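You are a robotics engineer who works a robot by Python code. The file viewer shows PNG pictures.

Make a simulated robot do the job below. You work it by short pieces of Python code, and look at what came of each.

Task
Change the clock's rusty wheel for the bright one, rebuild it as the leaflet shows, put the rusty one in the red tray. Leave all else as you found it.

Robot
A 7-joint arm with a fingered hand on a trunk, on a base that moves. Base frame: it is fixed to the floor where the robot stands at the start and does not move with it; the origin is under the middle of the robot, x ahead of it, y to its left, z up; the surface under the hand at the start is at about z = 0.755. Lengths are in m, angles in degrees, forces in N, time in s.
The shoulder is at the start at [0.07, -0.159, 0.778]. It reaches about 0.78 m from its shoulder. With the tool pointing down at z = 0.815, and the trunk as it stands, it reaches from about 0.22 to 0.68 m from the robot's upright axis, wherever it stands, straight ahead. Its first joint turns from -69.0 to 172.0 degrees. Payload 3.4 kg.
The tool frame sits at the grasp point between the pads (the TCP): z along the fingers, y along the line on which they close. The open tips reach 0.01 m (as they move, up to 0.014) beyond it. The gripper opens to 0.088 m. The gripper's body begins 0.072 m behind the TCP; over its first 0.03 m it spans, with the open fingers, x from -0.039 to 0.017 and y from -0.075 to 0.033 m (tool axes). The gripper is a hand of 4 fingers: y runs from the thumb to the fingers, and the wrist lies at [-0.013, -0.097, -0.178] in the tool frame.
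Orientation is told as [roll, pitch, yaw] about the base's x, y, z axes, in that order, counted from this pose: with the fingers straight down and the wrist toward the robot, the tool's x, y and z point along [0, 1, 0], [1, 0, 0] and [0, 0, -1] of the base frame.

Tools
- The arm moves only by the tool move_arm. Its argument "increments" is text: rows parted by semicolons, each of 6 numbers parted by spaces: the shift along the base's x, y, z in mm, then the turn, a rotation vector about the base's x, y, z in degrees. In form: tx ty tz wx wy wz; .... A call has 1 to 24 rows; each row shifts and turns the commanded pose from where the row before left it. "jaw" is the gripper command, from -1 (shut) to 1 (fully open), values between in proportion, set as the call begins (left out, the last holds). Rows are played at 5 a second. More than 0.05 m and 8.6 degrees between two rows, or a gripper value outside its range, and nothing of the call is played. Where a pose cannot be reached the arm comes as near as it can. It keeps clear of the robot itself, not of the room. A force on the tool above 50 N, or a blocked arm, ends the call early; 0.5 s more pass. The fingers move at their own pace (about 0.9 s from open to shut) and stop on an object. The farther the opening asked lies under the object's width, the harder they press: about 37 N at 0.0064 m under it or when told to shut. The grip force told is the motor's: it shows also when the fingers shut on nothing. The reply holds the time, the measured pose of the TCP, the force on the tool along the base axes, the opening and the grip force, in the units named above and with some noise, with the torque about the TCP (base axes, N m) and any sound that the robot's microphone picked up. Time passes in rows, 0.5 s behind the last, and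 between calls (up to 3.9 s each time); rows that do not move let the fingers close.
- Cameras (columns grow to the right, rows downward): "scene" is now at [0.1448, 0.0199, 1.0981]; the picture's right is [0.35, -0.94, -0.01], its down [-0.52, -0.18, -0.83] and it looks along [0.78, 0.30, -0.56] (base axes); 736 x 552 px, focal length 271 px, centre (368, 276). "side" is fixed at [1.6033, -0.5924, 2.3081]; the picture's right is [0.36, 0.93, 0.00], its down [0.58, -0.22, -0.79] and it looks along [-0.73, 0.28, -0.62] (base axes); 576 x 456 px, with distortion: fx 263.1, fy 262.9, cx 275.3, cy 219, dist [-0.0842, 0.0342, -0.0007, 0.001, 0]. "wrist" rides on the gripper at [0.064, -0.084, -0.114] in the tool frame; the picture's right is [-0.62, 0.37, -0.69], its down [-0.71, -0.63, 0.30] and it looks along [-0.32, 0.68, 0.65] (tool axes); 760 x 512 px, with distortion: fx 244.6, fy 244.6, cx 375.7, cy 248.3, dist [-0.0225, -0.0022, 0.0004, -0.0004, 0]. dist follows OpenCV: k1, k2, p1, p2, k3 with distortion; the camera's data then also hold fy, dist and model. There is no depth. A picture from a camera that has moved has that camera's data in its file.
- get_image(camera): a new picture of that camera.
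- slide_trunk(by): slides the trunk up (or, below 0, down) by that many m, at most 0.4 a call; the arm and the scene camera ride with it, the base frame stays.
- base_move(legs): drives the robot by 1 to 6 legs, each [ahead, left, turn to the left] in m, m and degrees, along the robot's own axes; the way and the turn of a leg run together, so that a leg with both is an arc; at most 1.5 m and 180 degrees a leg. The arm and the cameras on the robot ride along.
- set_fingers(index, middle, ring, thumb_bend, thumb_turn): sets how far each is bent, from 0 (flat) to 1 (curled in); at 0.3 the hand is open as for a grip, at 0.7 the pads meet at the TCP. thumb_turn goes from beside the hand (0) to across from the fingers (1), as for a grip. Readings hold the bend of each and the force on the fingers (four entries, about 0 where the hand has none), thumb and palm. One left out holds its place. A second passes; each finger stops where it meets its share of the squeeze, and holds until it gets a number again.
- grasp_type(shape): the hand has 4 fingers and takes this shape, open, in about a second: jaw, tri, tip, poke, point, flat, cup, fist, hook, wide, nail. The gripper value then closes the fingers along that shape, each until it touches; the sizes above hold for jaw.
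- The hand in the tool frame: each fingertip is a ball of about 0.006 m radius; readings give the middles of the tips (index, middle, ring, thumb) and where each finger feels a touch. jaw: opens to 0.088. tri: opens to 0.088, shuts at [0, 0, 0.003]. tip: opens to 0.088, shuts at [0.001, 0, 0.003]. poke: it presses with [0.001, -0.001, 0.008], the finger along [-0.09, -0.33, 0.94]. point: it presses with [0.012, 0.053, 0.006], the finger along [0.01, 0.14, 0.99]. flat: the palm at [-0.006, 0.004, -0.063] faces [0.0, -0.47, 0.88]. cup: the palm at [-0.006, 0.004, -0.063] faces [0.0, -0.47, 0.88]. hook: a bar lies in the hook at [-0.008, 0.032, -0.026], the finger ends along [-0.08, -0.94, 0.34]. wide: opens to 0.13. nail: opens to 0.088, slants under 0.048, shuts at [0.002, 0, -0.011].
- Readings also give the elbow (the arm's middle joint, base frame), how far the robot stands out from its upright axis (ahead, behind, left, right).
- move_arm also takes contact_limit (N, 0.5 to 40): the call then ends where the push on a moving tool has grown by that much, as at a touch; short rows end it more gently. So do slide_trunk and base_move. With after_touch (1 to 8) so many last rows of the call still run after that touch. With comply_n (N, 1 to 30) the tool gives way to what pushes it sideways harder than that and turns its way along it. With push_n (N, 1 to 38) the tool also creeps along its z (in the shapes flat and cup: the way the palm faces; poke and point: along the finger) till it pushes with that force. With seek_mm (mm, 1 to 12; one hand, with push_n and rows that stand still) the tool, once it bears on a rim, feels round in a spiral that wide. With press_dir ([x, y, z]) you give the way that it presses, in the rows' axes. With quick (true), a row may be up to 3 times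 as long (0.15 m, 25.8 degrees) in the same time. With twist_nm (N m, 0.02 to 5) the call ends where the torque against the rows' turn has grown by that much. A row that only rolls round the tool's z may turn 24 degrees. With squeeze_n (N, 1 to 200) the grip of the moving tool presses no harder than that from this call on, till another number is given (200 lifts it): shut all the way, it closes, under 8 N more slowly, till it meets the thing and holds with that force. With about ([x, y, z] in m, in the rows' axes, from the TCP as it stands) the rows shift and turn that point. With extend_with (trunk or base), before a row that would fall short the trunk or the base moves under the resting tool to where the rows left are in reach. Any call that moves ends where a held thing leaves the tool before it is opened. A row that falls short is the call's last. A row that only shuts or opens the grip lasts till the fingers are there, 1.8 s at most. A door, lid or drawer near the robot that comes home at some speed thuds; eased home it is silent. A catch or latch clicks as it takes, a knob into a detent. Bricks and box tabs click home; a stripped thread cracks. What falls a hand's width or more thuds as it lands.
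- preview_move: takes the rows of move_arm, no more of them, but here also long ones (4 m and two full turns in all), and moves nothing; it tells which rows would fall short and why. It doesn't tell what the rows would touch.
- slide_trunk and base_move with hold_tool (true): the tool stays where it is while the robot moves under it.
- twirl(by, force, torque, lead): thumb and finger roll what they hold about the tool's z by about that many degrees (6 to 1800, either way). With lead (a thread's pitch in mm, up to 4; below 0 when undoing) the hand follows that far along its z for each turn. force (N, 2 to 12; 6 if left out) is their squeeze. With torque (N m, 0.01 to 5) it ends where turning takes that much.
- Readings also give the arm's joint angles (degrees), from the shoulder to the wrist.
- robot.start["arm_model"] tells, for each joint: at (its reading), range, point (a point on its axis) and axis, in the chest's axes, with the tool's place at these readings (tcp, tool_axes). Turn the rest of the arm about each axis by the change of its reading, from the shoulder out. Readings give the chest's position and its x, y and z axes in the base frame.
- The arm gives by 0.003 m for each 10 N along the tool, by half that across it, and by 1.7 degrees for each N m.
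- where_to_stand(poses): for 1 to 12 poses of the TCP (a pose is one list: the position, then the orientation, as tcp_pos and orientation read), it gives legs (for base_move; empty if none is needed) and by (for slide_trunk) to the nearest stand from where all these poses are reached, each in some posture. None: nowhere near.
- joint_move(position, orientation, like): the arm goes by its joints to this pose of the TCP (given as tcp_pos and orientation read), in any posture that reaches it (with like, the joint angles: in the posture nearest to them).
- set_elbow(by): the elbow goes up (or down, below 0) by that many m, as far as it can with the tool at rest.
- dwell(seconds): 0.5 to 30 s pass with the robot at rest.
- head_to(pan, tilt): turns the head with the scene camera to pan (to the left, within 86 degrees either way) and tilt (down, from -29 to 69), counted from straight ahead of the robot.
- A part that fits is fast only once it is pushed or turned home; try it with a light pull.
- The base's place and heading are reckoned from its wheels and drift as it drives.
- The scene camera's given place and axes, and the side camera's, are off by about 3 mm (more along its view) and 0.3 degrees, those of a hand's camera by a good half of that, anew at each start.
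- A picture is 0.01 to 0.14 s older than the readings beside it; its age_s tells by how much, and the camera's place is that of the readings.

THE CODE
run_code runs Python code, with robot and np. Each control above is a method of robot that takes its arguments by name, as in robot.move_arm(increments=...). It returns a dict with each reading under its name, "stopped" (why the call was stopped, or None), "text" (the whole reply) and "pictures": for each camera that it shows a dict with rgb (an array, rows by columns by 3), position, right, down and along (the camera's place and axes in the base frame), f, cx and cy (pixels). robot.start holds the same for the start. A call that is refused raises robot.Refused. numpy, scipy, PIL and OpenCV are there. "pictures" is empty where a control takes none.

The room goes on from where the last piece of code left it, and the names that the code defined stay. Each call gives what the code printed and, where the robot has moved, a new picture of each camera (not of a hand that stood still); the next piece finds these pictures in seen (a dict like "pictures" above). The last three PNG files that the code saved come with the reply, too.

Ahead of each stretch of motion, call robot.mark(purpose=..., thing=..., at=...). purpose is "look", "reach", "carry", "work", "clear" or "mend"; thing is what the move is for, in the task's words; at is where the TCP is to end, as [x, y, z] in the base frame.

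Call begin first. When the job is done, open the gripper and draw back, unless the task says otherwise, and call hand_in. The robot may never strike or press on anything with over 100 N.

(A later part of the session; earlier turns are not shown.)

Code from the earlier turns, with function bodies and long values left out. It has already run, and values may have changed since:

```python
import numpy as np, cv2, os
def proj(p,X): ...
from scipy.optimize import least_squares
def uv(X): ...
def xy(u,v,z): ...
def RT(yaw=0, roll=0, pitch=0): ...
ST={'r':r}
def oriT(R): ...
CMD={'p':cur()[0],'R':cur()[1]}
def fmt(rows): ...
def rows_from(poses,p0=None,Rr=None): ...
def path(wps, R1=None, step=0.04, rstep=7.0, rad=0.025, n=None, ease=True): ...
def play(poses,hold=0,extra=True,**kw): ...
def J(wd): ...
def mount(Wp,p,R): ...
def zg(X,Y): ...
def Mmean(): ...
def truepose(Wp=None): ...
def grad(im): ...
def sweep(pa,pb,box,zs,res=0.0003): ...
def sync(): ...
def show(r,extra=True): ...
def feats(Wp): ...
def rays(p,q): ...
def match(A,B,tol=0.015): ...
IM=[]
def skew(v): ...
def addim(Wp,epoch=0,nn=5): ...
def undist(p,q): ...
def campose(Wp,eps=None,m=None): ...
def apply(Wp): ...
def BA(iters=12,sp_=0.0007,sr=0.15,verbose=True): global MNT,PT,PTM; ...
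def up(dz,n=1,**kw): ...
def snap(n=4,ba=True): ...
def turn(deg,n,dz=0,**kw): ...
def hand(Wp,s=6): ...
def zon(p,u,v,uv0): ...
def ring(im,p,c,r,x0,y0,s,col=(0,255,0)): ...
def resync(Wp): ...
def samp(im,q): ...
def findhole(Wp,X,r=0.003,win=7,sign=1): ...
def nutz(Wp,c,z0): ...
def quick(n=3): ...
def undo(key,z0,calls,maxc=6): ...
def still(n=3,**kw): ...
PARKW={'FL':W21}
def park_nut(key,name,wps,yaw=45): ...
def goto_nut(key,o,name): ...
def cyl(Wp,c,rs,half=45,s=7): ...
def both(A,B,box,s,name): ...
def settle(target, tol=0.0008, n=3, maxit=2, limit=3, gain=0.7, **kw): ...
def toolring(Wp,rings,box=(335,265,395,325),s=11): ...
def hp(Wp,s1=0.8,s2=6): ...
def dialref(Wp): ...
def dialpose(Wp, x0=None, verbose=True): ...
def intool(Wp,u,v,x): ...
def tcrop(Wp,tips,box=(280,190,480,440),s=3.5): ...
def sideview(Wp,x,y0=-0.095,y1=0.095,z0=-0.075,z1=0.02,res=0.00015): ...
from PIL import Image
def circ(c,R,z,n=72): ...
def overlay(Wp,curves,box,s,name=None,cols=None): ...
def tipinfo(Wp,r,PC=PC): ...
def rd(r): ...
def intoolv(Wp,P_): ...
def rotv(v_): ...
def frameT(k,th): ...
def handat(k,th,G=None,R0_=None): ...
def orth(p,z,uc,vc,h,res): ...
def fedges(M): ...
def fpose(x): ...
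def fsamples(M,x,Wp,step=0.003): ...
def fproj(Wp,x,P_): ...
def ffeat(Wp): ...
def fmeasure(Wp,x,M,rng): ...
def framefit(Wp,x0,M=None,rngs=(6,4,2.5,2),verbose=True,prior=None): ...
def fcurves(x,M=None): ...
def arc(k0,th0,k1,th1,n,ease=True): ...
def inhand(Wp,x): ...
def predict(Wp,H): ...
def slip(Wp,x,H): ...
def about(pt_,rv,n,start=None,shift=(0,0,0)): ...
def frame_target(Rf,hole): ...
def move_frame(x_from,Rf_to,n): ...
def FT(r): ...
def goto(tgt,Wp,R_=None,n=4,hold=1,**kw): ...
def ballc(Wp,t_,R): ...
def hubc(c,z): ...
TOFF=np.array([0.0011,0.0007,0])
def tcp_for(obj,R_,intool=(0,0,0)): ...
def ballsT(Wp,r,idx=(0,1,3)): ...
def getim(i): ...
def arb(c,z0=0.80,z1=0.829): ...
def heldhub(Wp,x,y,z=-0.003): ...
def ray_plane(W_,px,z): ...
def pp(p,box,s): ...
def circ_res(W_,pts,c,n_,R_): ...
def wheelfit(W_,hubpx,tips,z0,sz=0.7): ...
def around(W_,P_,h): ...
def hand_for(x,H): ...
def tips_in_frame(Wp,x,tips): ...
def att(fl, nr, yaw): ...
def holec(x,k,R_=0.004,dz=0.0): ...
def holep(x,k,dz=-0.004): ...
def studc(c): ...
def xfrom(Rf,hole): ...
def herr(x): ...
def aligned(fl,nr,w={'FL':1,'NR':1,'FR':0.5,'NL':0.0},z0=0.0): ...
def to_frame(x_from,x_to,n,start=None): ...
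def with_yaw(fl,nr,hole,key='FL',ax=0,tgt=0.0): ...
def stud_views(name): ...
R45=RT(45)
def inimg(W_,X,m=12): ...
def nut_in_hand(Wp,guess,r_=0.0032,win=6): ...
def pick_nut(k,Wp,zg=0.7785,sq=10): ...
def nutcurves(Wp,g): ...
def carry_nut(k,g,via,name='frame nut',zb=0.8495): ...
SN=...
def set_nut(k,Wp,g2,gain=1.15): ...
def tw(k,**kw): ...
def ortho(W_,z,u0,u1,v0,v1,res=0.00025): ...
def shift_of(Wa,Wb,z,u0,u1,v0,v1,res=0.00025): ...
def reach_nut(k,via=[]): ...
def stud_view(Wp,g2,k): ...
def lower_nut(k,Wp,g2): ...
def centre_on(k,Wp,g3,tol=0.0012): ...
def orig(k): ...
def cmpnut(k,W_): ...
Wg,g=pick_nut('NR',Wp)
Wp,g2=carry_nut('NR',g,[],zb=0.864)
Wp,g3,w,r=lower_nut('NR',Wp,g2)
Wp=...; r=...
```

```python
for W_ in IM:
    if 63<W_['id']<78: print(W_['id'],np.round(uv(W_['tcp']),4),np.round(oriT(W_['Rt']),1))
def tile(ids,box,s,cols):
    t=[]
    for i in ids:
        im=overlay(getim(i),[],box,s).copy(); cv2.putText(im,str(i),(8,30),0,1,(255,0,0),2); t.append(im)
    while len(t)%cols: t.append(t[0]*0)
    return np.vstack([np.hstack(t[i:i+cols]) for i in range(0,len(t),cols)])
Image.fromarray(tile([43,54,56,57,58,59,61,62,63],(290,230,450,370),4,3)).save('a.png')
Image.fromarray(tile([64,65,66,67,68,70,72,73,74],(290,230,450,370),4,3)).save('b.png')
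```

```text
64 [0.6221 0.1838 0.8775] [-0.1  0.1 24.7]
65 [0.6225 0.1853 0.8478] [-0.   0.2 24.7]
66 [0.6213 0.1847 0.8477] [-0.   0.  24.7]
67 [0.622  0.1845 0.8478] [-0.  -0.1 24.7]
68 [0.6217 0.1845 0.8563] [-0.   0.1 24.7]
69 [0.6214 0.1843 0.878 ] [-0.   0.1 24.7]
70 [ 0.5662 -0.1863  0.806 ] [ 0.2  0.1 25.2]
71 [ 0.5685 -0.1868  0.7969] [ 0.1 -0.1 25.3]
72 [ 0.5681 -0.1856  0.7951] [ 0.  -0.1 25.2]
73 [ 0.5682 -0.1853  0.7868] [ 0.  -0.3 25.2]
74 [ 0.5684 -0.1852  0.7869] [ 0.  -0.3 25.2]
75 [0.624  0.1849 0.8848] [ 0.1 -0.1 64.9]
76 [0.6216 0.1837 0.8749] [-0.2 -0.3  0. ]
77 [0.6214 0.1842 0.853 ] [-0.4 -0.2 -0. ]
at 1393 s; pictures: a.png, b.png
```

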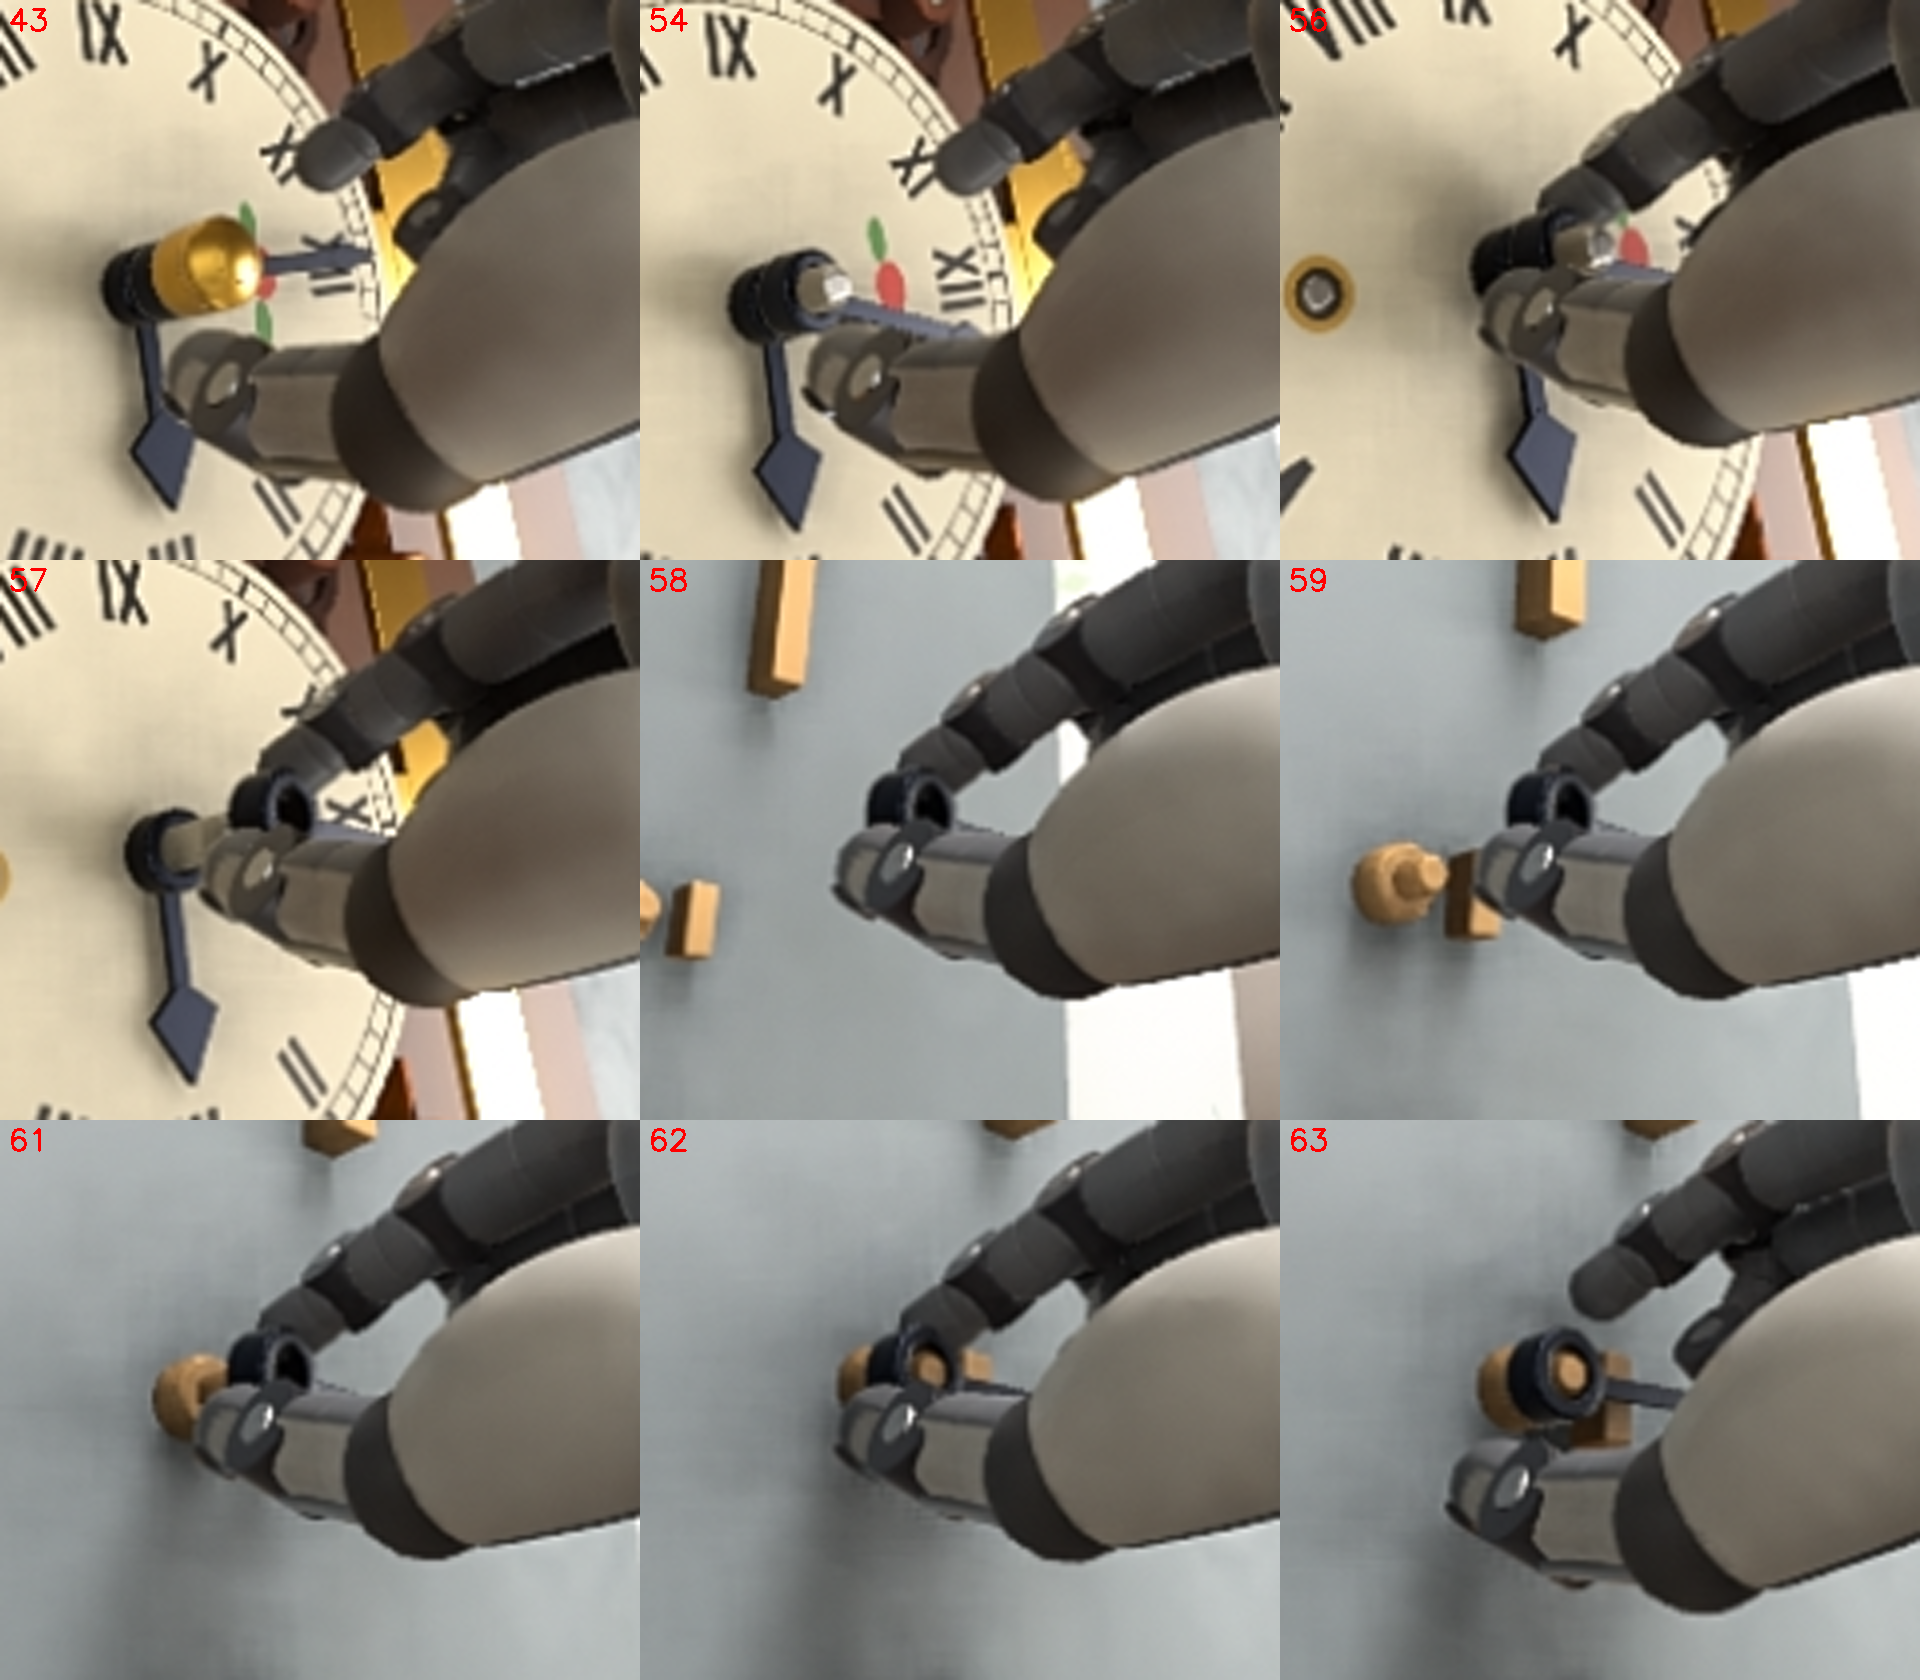

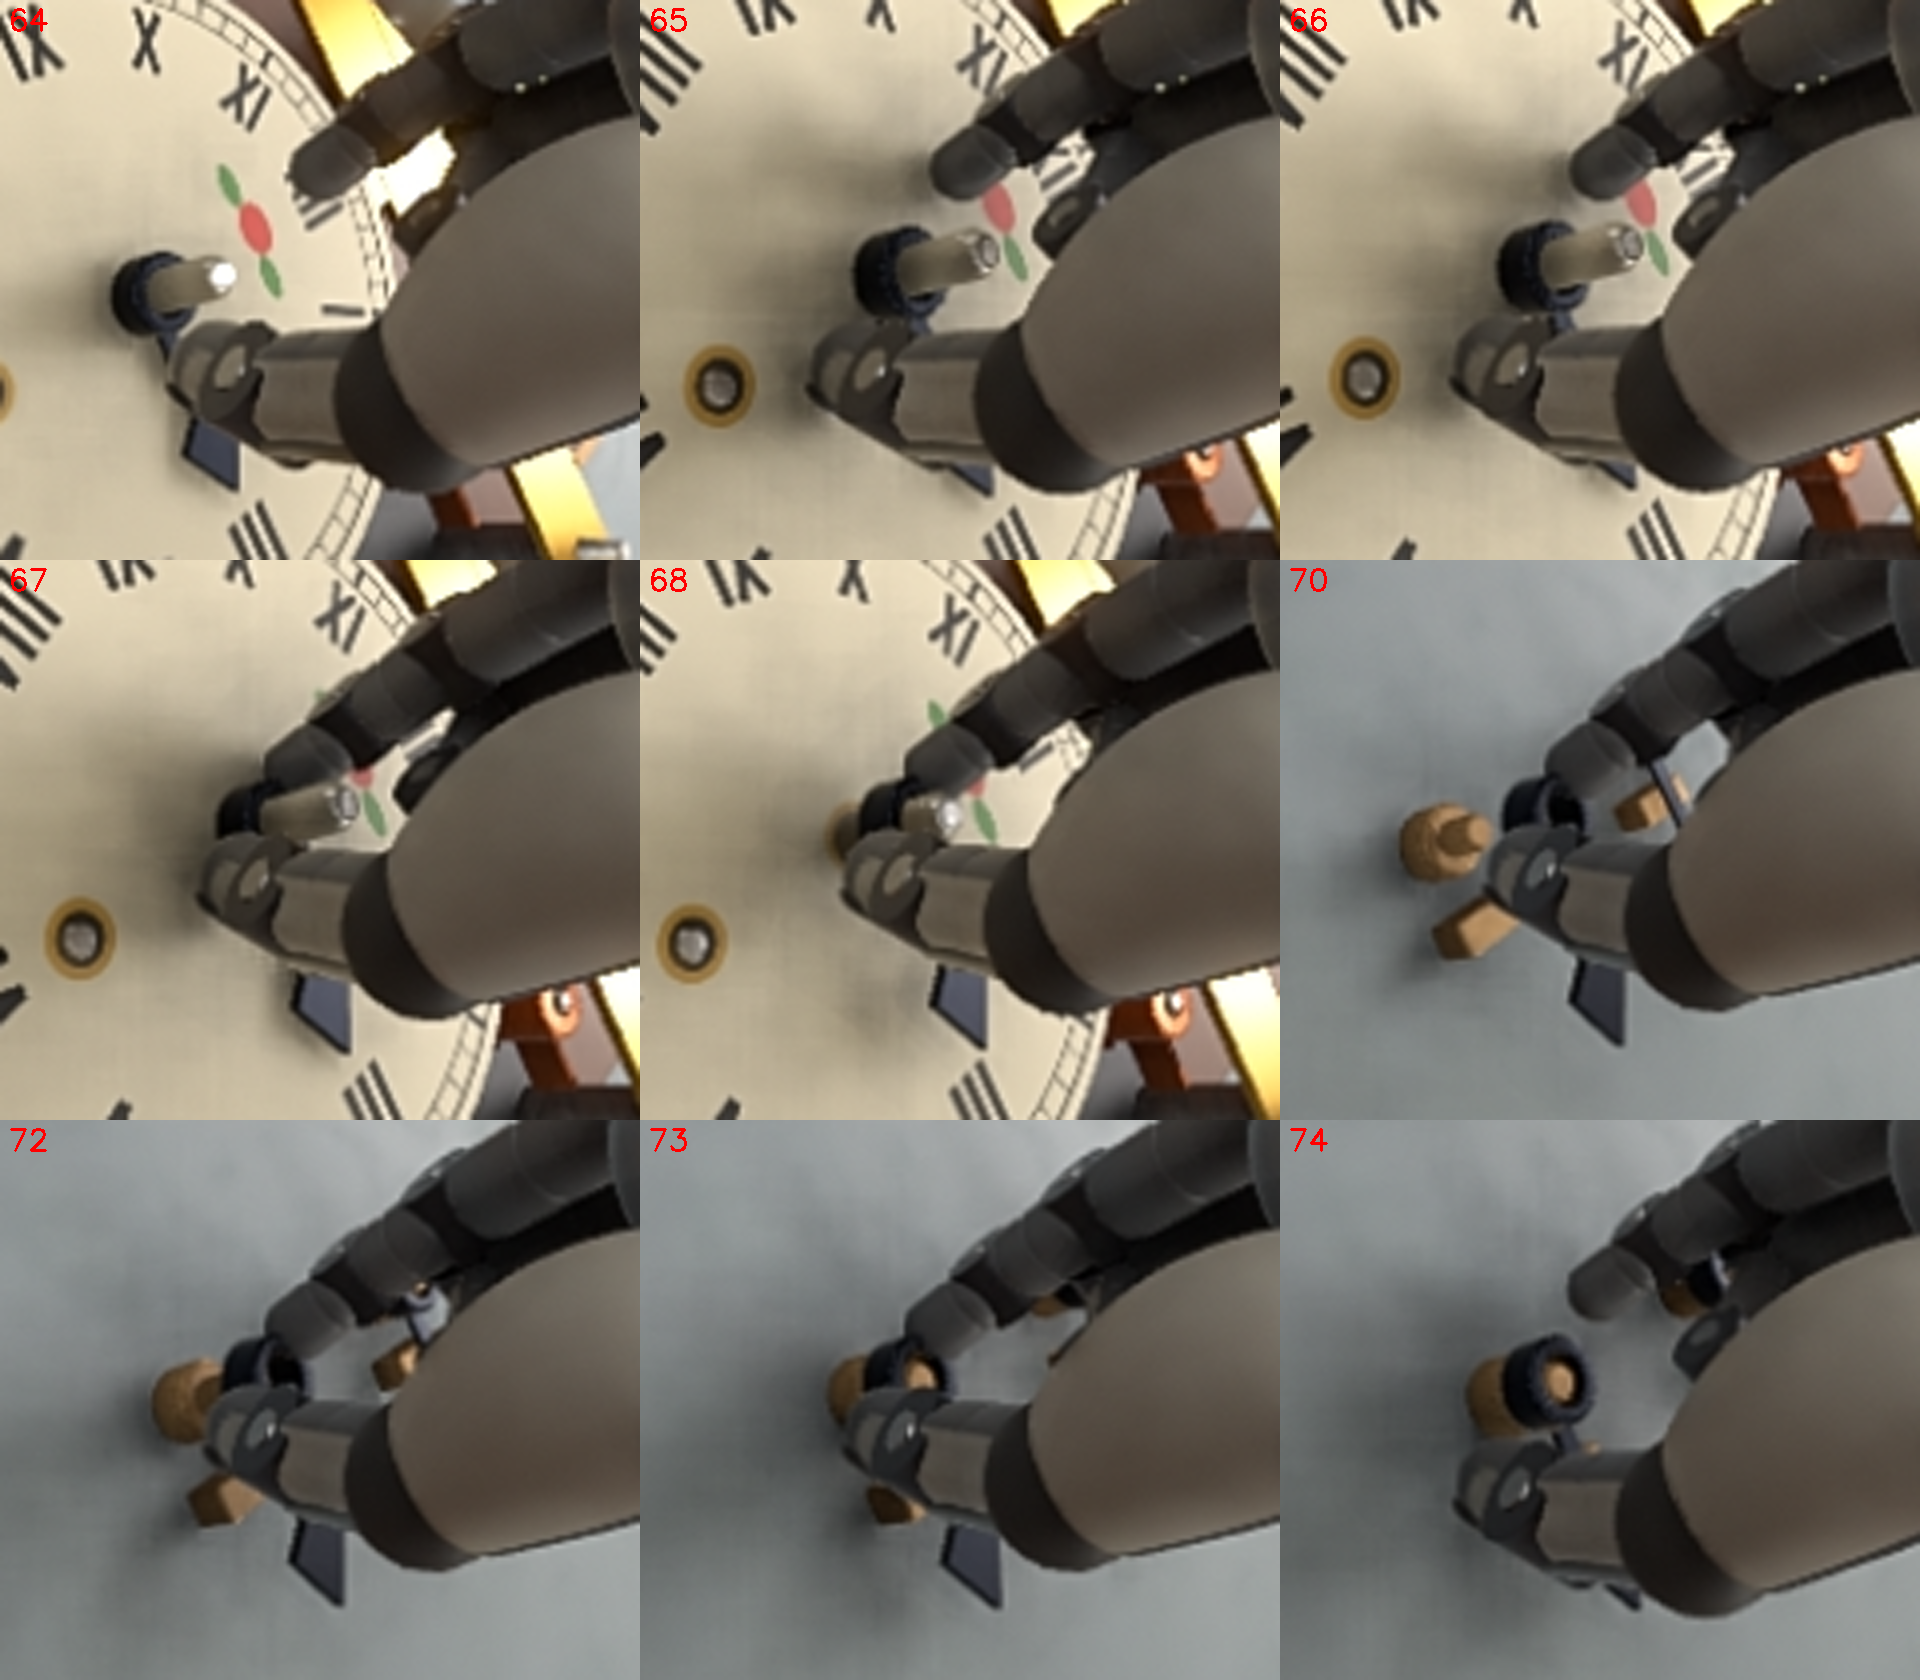

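```python
def pv(poses):
    r_=robot.preview_move(increments=fmt(rows_from(poses))); print(r_['text'].split('\nfingertips')[0][:600])
HP=np.array([0.5682,-0.1866]); MP=np.array([0.6235,-0.186]); PCn=np.array([0.6215,0.186])
seqH=[(xy(0.535,0.06,0.885),R45),(xy(*HP,0.85),RT(25)),(xy(*HP,0.783),RT(25)),(xy(*HP,0.89),RT(25)),(xy(*PCn,0.89),RT(25)),(xy(*PCn,0.846),RT(25)),(xy(*PCn,0.89),RT(25))]
pv(seqH)
for yw in (0,-10,-20):
    print(yw); pv(seqH+[(xy(*MP,0.85),RT(yw)),(xy(*MP,0.783),RT(yw)),(xy(*MP,0.89),RT(yw)),(xy(*PCn,0.89),RT(yw+90)),(xy(*PCn,0.852),RT(yw+90))])
def postc(c): return [circ(c,0.0025,0.861),circ(c,0.004,0.8595),circ(c,0.004,0.8373)]
t=[overlay(getim(i),postc(PCn),around(getim(i),(*PCn,0.85),32),7) for i in (150,152,155,160,170,175)]
Image.fromarray(np.vstack([np.hstack(t[:3]),np.hstack(t[3:])])).save('o.png')
```

```text
every row is in reach
0
every row is in reach
-10
every row is in reach
-20
every row is in reach
at 1393 s; pictures: scene, wrist, side, o.png
```

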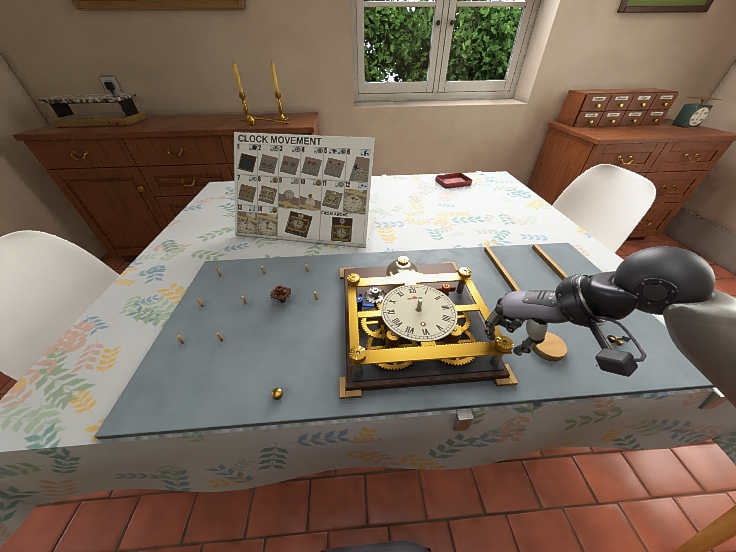

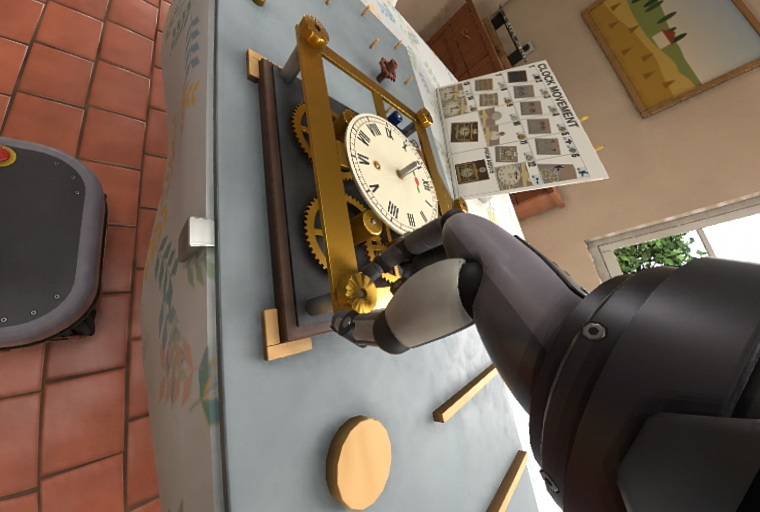

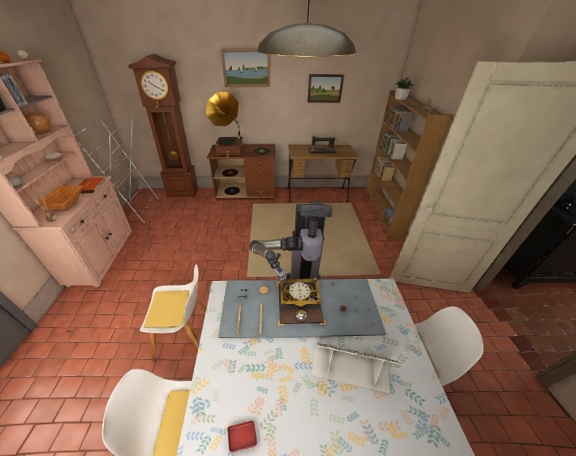

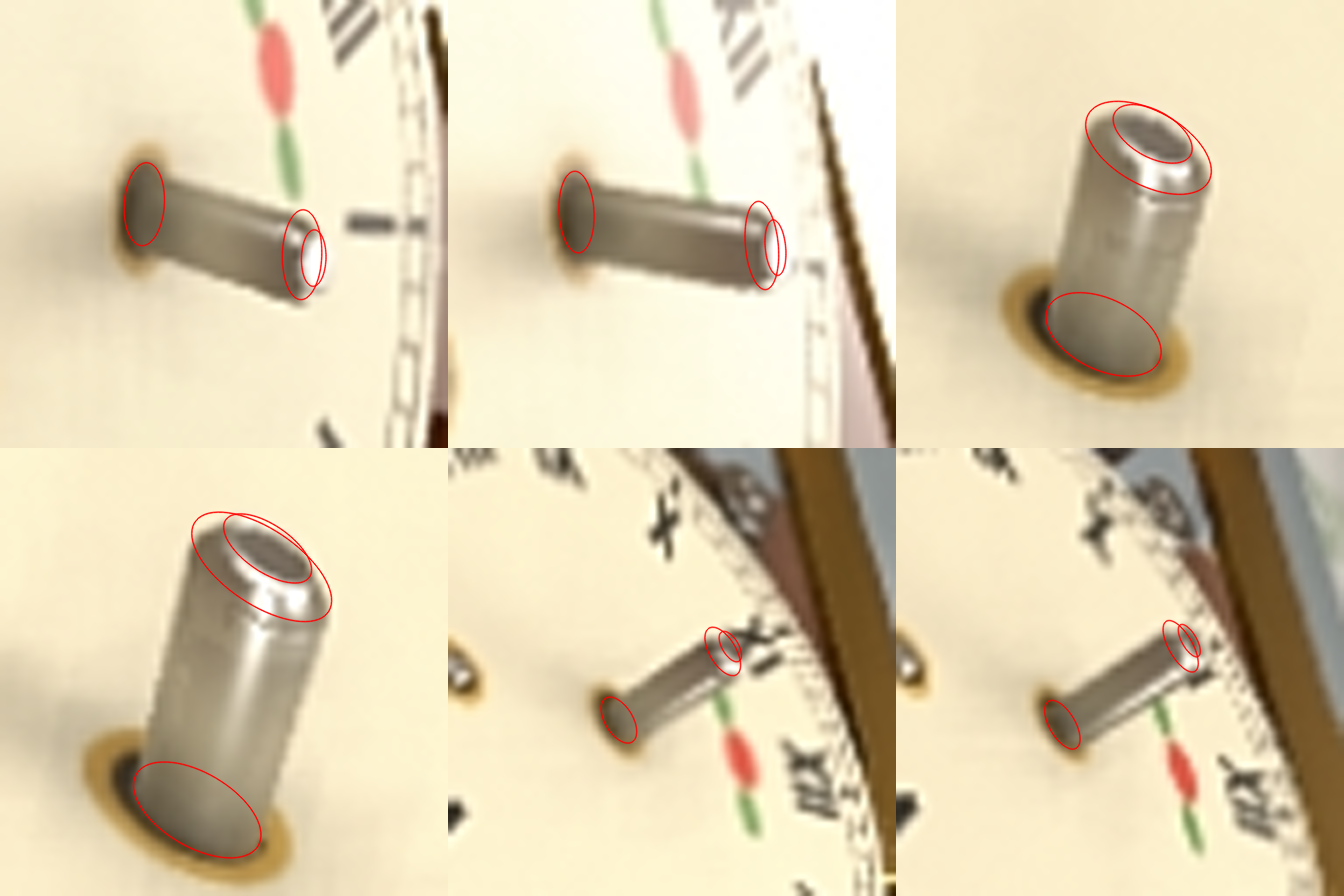

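```python
PCn=np.array([0.6216,0.1858])
resync(Wp); print('elbow',uv(np.array(ST['r']['elbow'])))
R25=RT(25)
tg=tcp_for((*HP,0.784),R25,(0.0001,0.0005,0))
robot.mark(purpose='reach',thing='hour hand',at=xy(*tg).tolist())
c=uv(CMD['p'])
r=play(path([(c[0],c[1],0.885),(tg[0],tg[1],0.875),(tg[0],tg[1],0.825)],R25,rad=0.035),jaw=J(0.038),extra=False)
print('elbow',uv(np.array(r['elbow'])))
r=robot.grasp_type(shape='tri')
r=play(path([(tg[0],tg[1],0.806)],n=3),hold=1,jaw=J(0.028),extra=False)
print('elbow',uv(np.array(r['elbow'])))
Wp=snap()
def handc(c,ztop,ang=None,L=0.045):
    C=[circ(c,0.0072,ztop),circ(c,0.0047,ztop),circ(c,0.0072,ztop-0.008)]
    if ang is not None: C.append(np.array([xy(c[0]+s*np.cos(np.radians(ang)),c[1]+s*np.sin(np.radians(ang)),ztop-0.0062) for s in np.linspace(0.007,L,8)]))
    return C
a=overlay(Wp,handc(HP,0.784,-90)+handc(MP,0.784,-90,0.065),(290,230,450,370),6)
b=overlay(getim(74),handc(HP,0.784,-90),(290,230,450,370),6)
Image.fromarray(np.hstack([a,b])).save('o.png')
```

```text
elbow [ 0.241  -0.1303  0.8933]
t 1395.9 uvz [ 0.5673 -0.1882  0.8247] ori [-0.11 -0.19 25.16] F [-0.97 -0.24 -0.5 ] T [0.041 0.004 0.03 ] w 0.0335 gf 0.0 stop None
elbow [ 0.2395 -0.1312  0.8869]
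t 1398.4 uvz [ 0.568  -0.1886  0.8054] ori [-0.09 -0.22 25.2 ] F [-0.4  -0.36  0.6 ] T [-0.026  0.012 -0.02 ] w 0.0285 gf 0.0 stop None
elbow [ 0.2337 -0.1294  0.8788]
snap 176 tcp [ 0.5681 -0.188   0.8037] ori [-0.08 -0.19 25.22] -cmd [ 0.5  0.2 -2.3] eps [ 0.1  0.6 -1.7] mnt [ 1.5 -0.9 -2.1]
at 1398 s; pictures: scene, wrist, side, o.png
```

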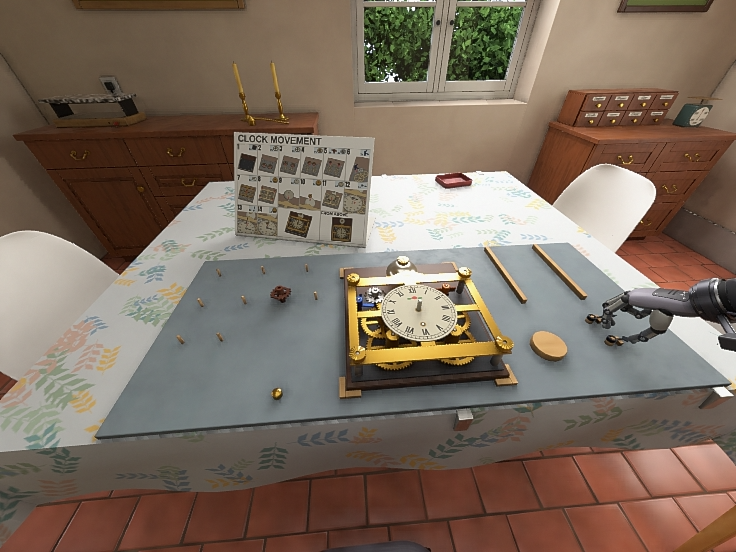

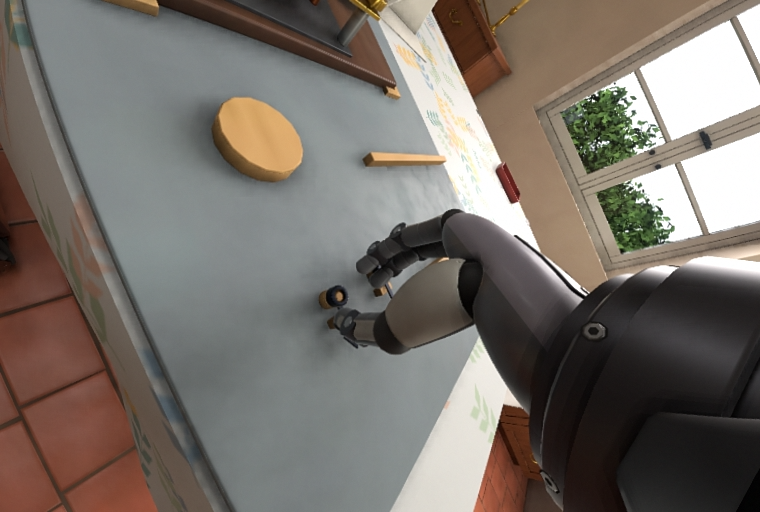

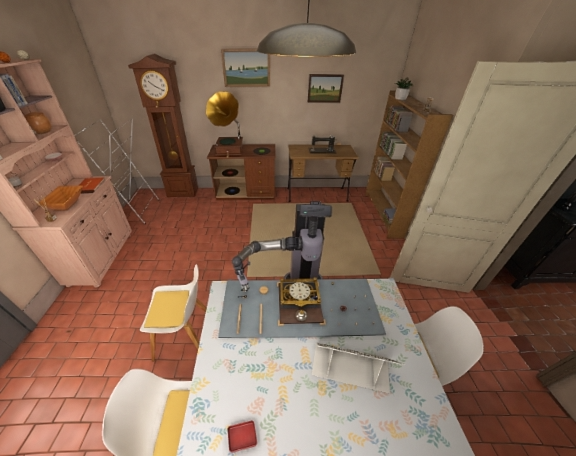

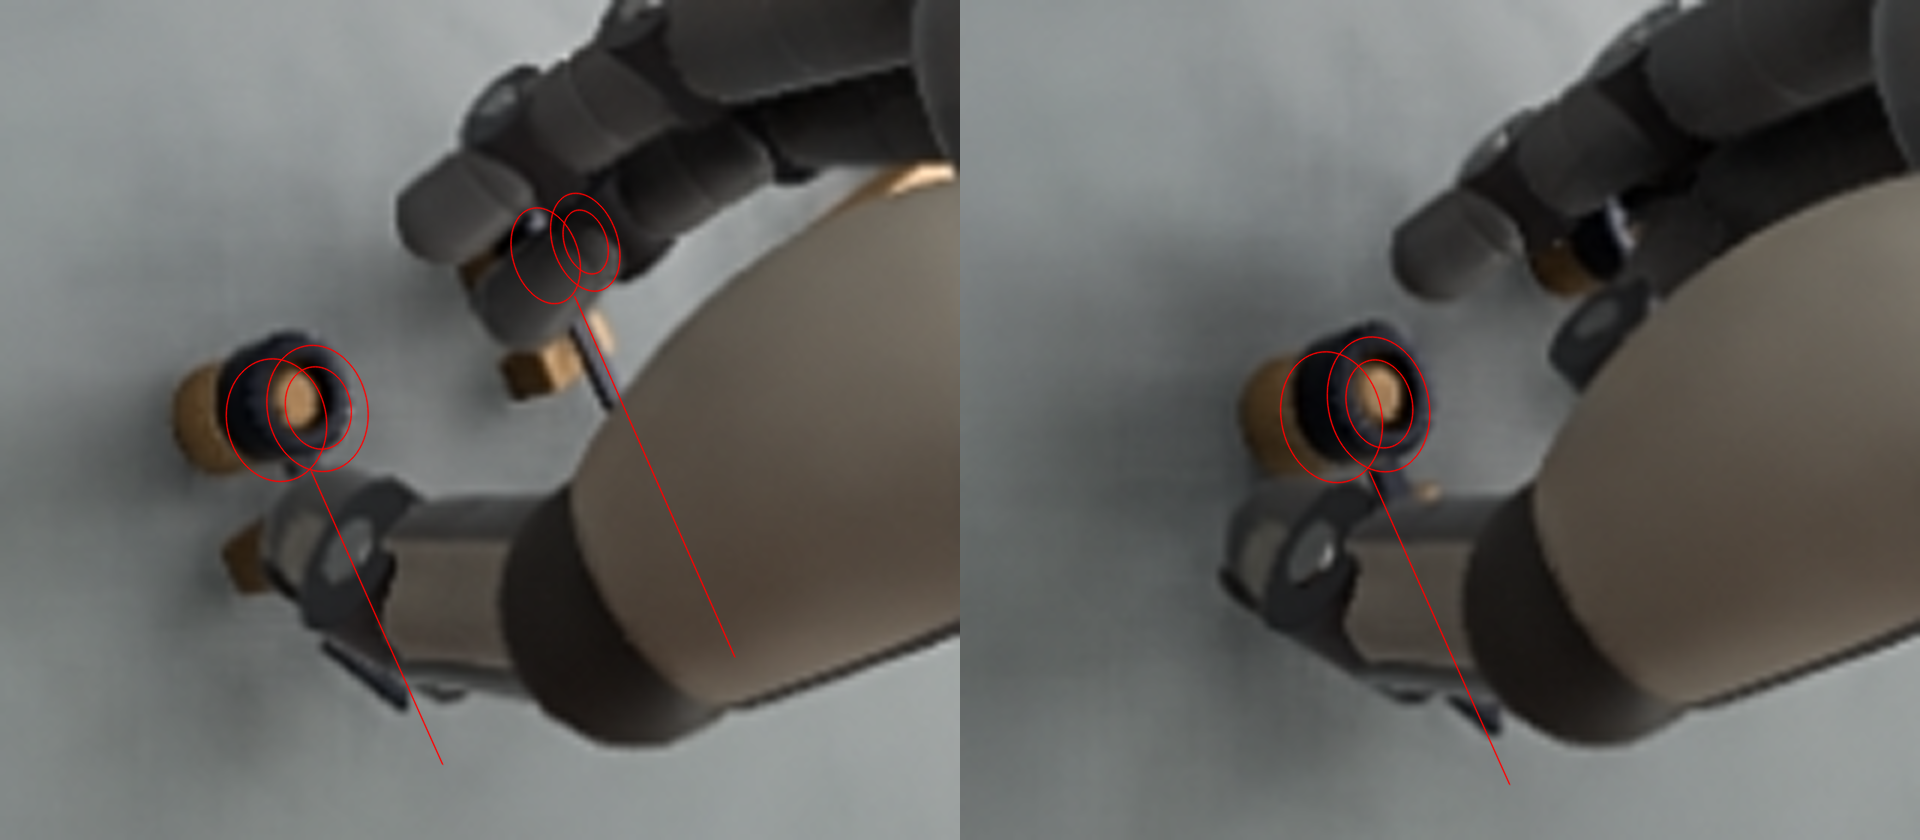

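```python
def match_px(Wa,Wb,pa,h=14,zguess=0.775):
    X=ray3(Wa,pa,zguess); pb=np.array(proj(Wb,X)).ravel()
    P_=uv(X); res=0.0003; hh=h*0.001
    s,cc=shift_of(Wa,Wb,zguess,P_[0]-hh,P_[0]+hh,P_[1]-hh,P_[1]+hh,res)
    return P_,s,cc
def ray3(W_,px,z):
    f=lambda y: np.array(proj(W_,xy(y[0],y[1],z))).ravel()-np.array(px)
    cam=uv(np.array(W_['position'])); d=uv(np.array(W_['along'])+np.array(W_['right'])*(px[0]-376)/244.6+np.array(W_['down'])*(px[1]-248)/244.6)
    y0=(cam+d*(z-cam[2])/d[2])[:2]
    y=least_squares(f,y0,diff_step=1e-4).x; return xy(y[0],y[1],z)
W70=getim(70);W74=getim(74)
obs=[]
for name,px,z,h in (('disc L',(218,120),0.783,12),('disc R',(298,165),0.783,12),('bar end',(372,160),0.778,12),('mat corner',(152,377),0.767,12),('block NR',(150,8),0.773,8)):
    try:
        X=uv(ray3(Wp,px,z)); hh=h*1e-3
        for Wr in (W70,W74):
            s,cc=shift_of(Wr,Wp,z,X[0]-hh,X[0]+hh,X[1]-hh,X[1]+hh,0.0003)
            d=X-uv(np.array(Wp['position'])); print(name,Wr['id'],np.round(X,3),s,cc,'slope',np.round(d[:2]/-d[2],2))
    except Exception as e: print(name,'fail')
print('hub now',uv(ray3(Wp,pp((299,396),(290,230),6),0.784)),'then',uv(ray3(W74,pp((421,395),(290,230),6),0.784)))
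Image.fromarray(np.hstack([overlay(W70,[],(0,0,480,512),2),overlay(Wp,[],(0,0,480,512),2)])).save('o.png')
```

```text
disc L 70 [ 0.537 -0.056  0.783] [-0.01  0.68] 0.994 slope [0.54 0.79]
disc L 74 [ 0.537 -0.056  0.783] [-1.9  -2.57] 0.983 slope [0.54 0.79]
disc R 70 [ 0.581 -0.086  0.783] [0.15 0.42] 0.937 slope [0.86 0.57]
disc R 74 [ 0.581 -0.086  0.783] [-3.57 -1.96] 0.992 slope [0.86 0.57]
bar end 70 [ 0.681 -0.079  0.778] [0.97 0.84] 0.985 slope [1.54 0.6 ]
bar end 74 [ 0.681 -0.079  0.778] [-8.53 -2.71] 0.94 slope [1.54 0.6 ]
mat corner 70 [ 0.469 -0.176  0.767] [ 0.03 -0.63] 0.94 slope [ 0.04 -0.08]
mat corner 74 [ 0.469 -0.176  0.767] [ 0.1  -0.09] 0.858 slope [ 0.04 -0.08]
block NR 70 [0.53  0.03  0.773] [ 1.05 -2.21] 0.347 slope [0.45 1.33]
block NR 74 [0.53  0.03  0.773] [-0.08 -0.  ] 0.102 slope [0.45 1.33]
hub now [ 0.5663 -0.1844  0.784 ] then [ 0.5689 -0.186   0.784 ]
at 1398 s; pictures: o.png
```

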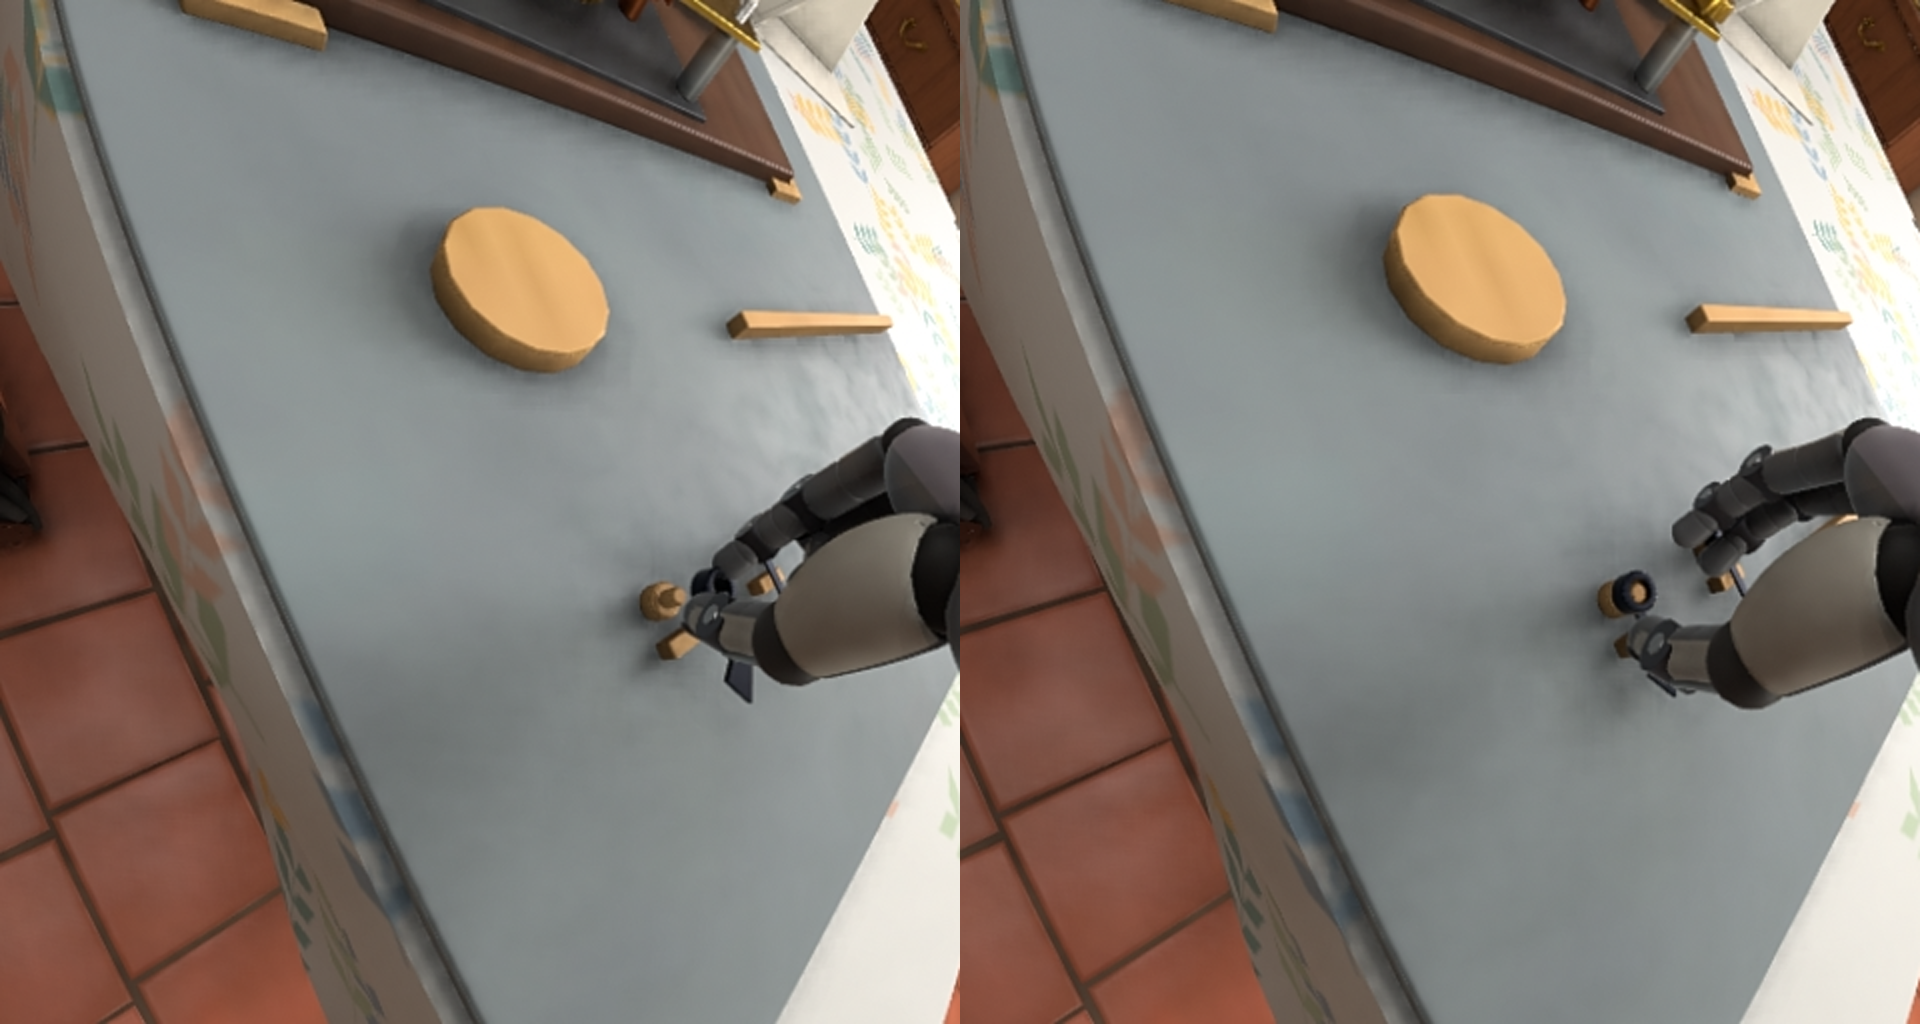

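```python
HP=np.array([0.5667,-0.1846])
tg=tcp_for((*HP,0.7842),R25,(0.0001,0.0005,0))
err=uv(Wp['tcp']-CMD['p']); err[2]*=0.6
r=play(path([tuple(tg-err)],n=4),hold=1,contact_limit=2.5,extra=False); FT(r)
Wp=snap()
print(np.round((intoolv(Wp,(*HP,0.784))-TOFF)*1000,1))
a=overlay(Wp,handc(HP,0.784,-90),(310,245,420,360),9,'o.png')
```

```text
t 1399.8 uvz [ 0.566  -0.1856  0.7848] ori [-0.05 -0.31 25.19] F [ 0.26 -0.12  0.6 ] T [-0.015 -0.016 -0.03 ] w 0.0269 gf 0.2 stop None
   F uvz [ 0.26 -0.12  0.6 ] T uvz [-0.015 -0.016 -0.03 ] w 0.0269 ff [0.0, 0.0, 0.1, 0.1, 0.0, 0.1] tips [[0.0073, 0.0201, 0.0033], [-0.0005, -0.0206, 0.0027]] touch None None
snap 177 tcp [ 0.5658 -0.1866  0.7873] ori [-0.11 -0.39 25.23] -cmd [ 0.2 -0.2  1.7] eps [-0.2 -1.1  2.6] mnt [ 1.5 -0.9 -2.1]
[0.4 1.  3.3]
at 1400 s; pictures: scene, wrist, side, o.png
```

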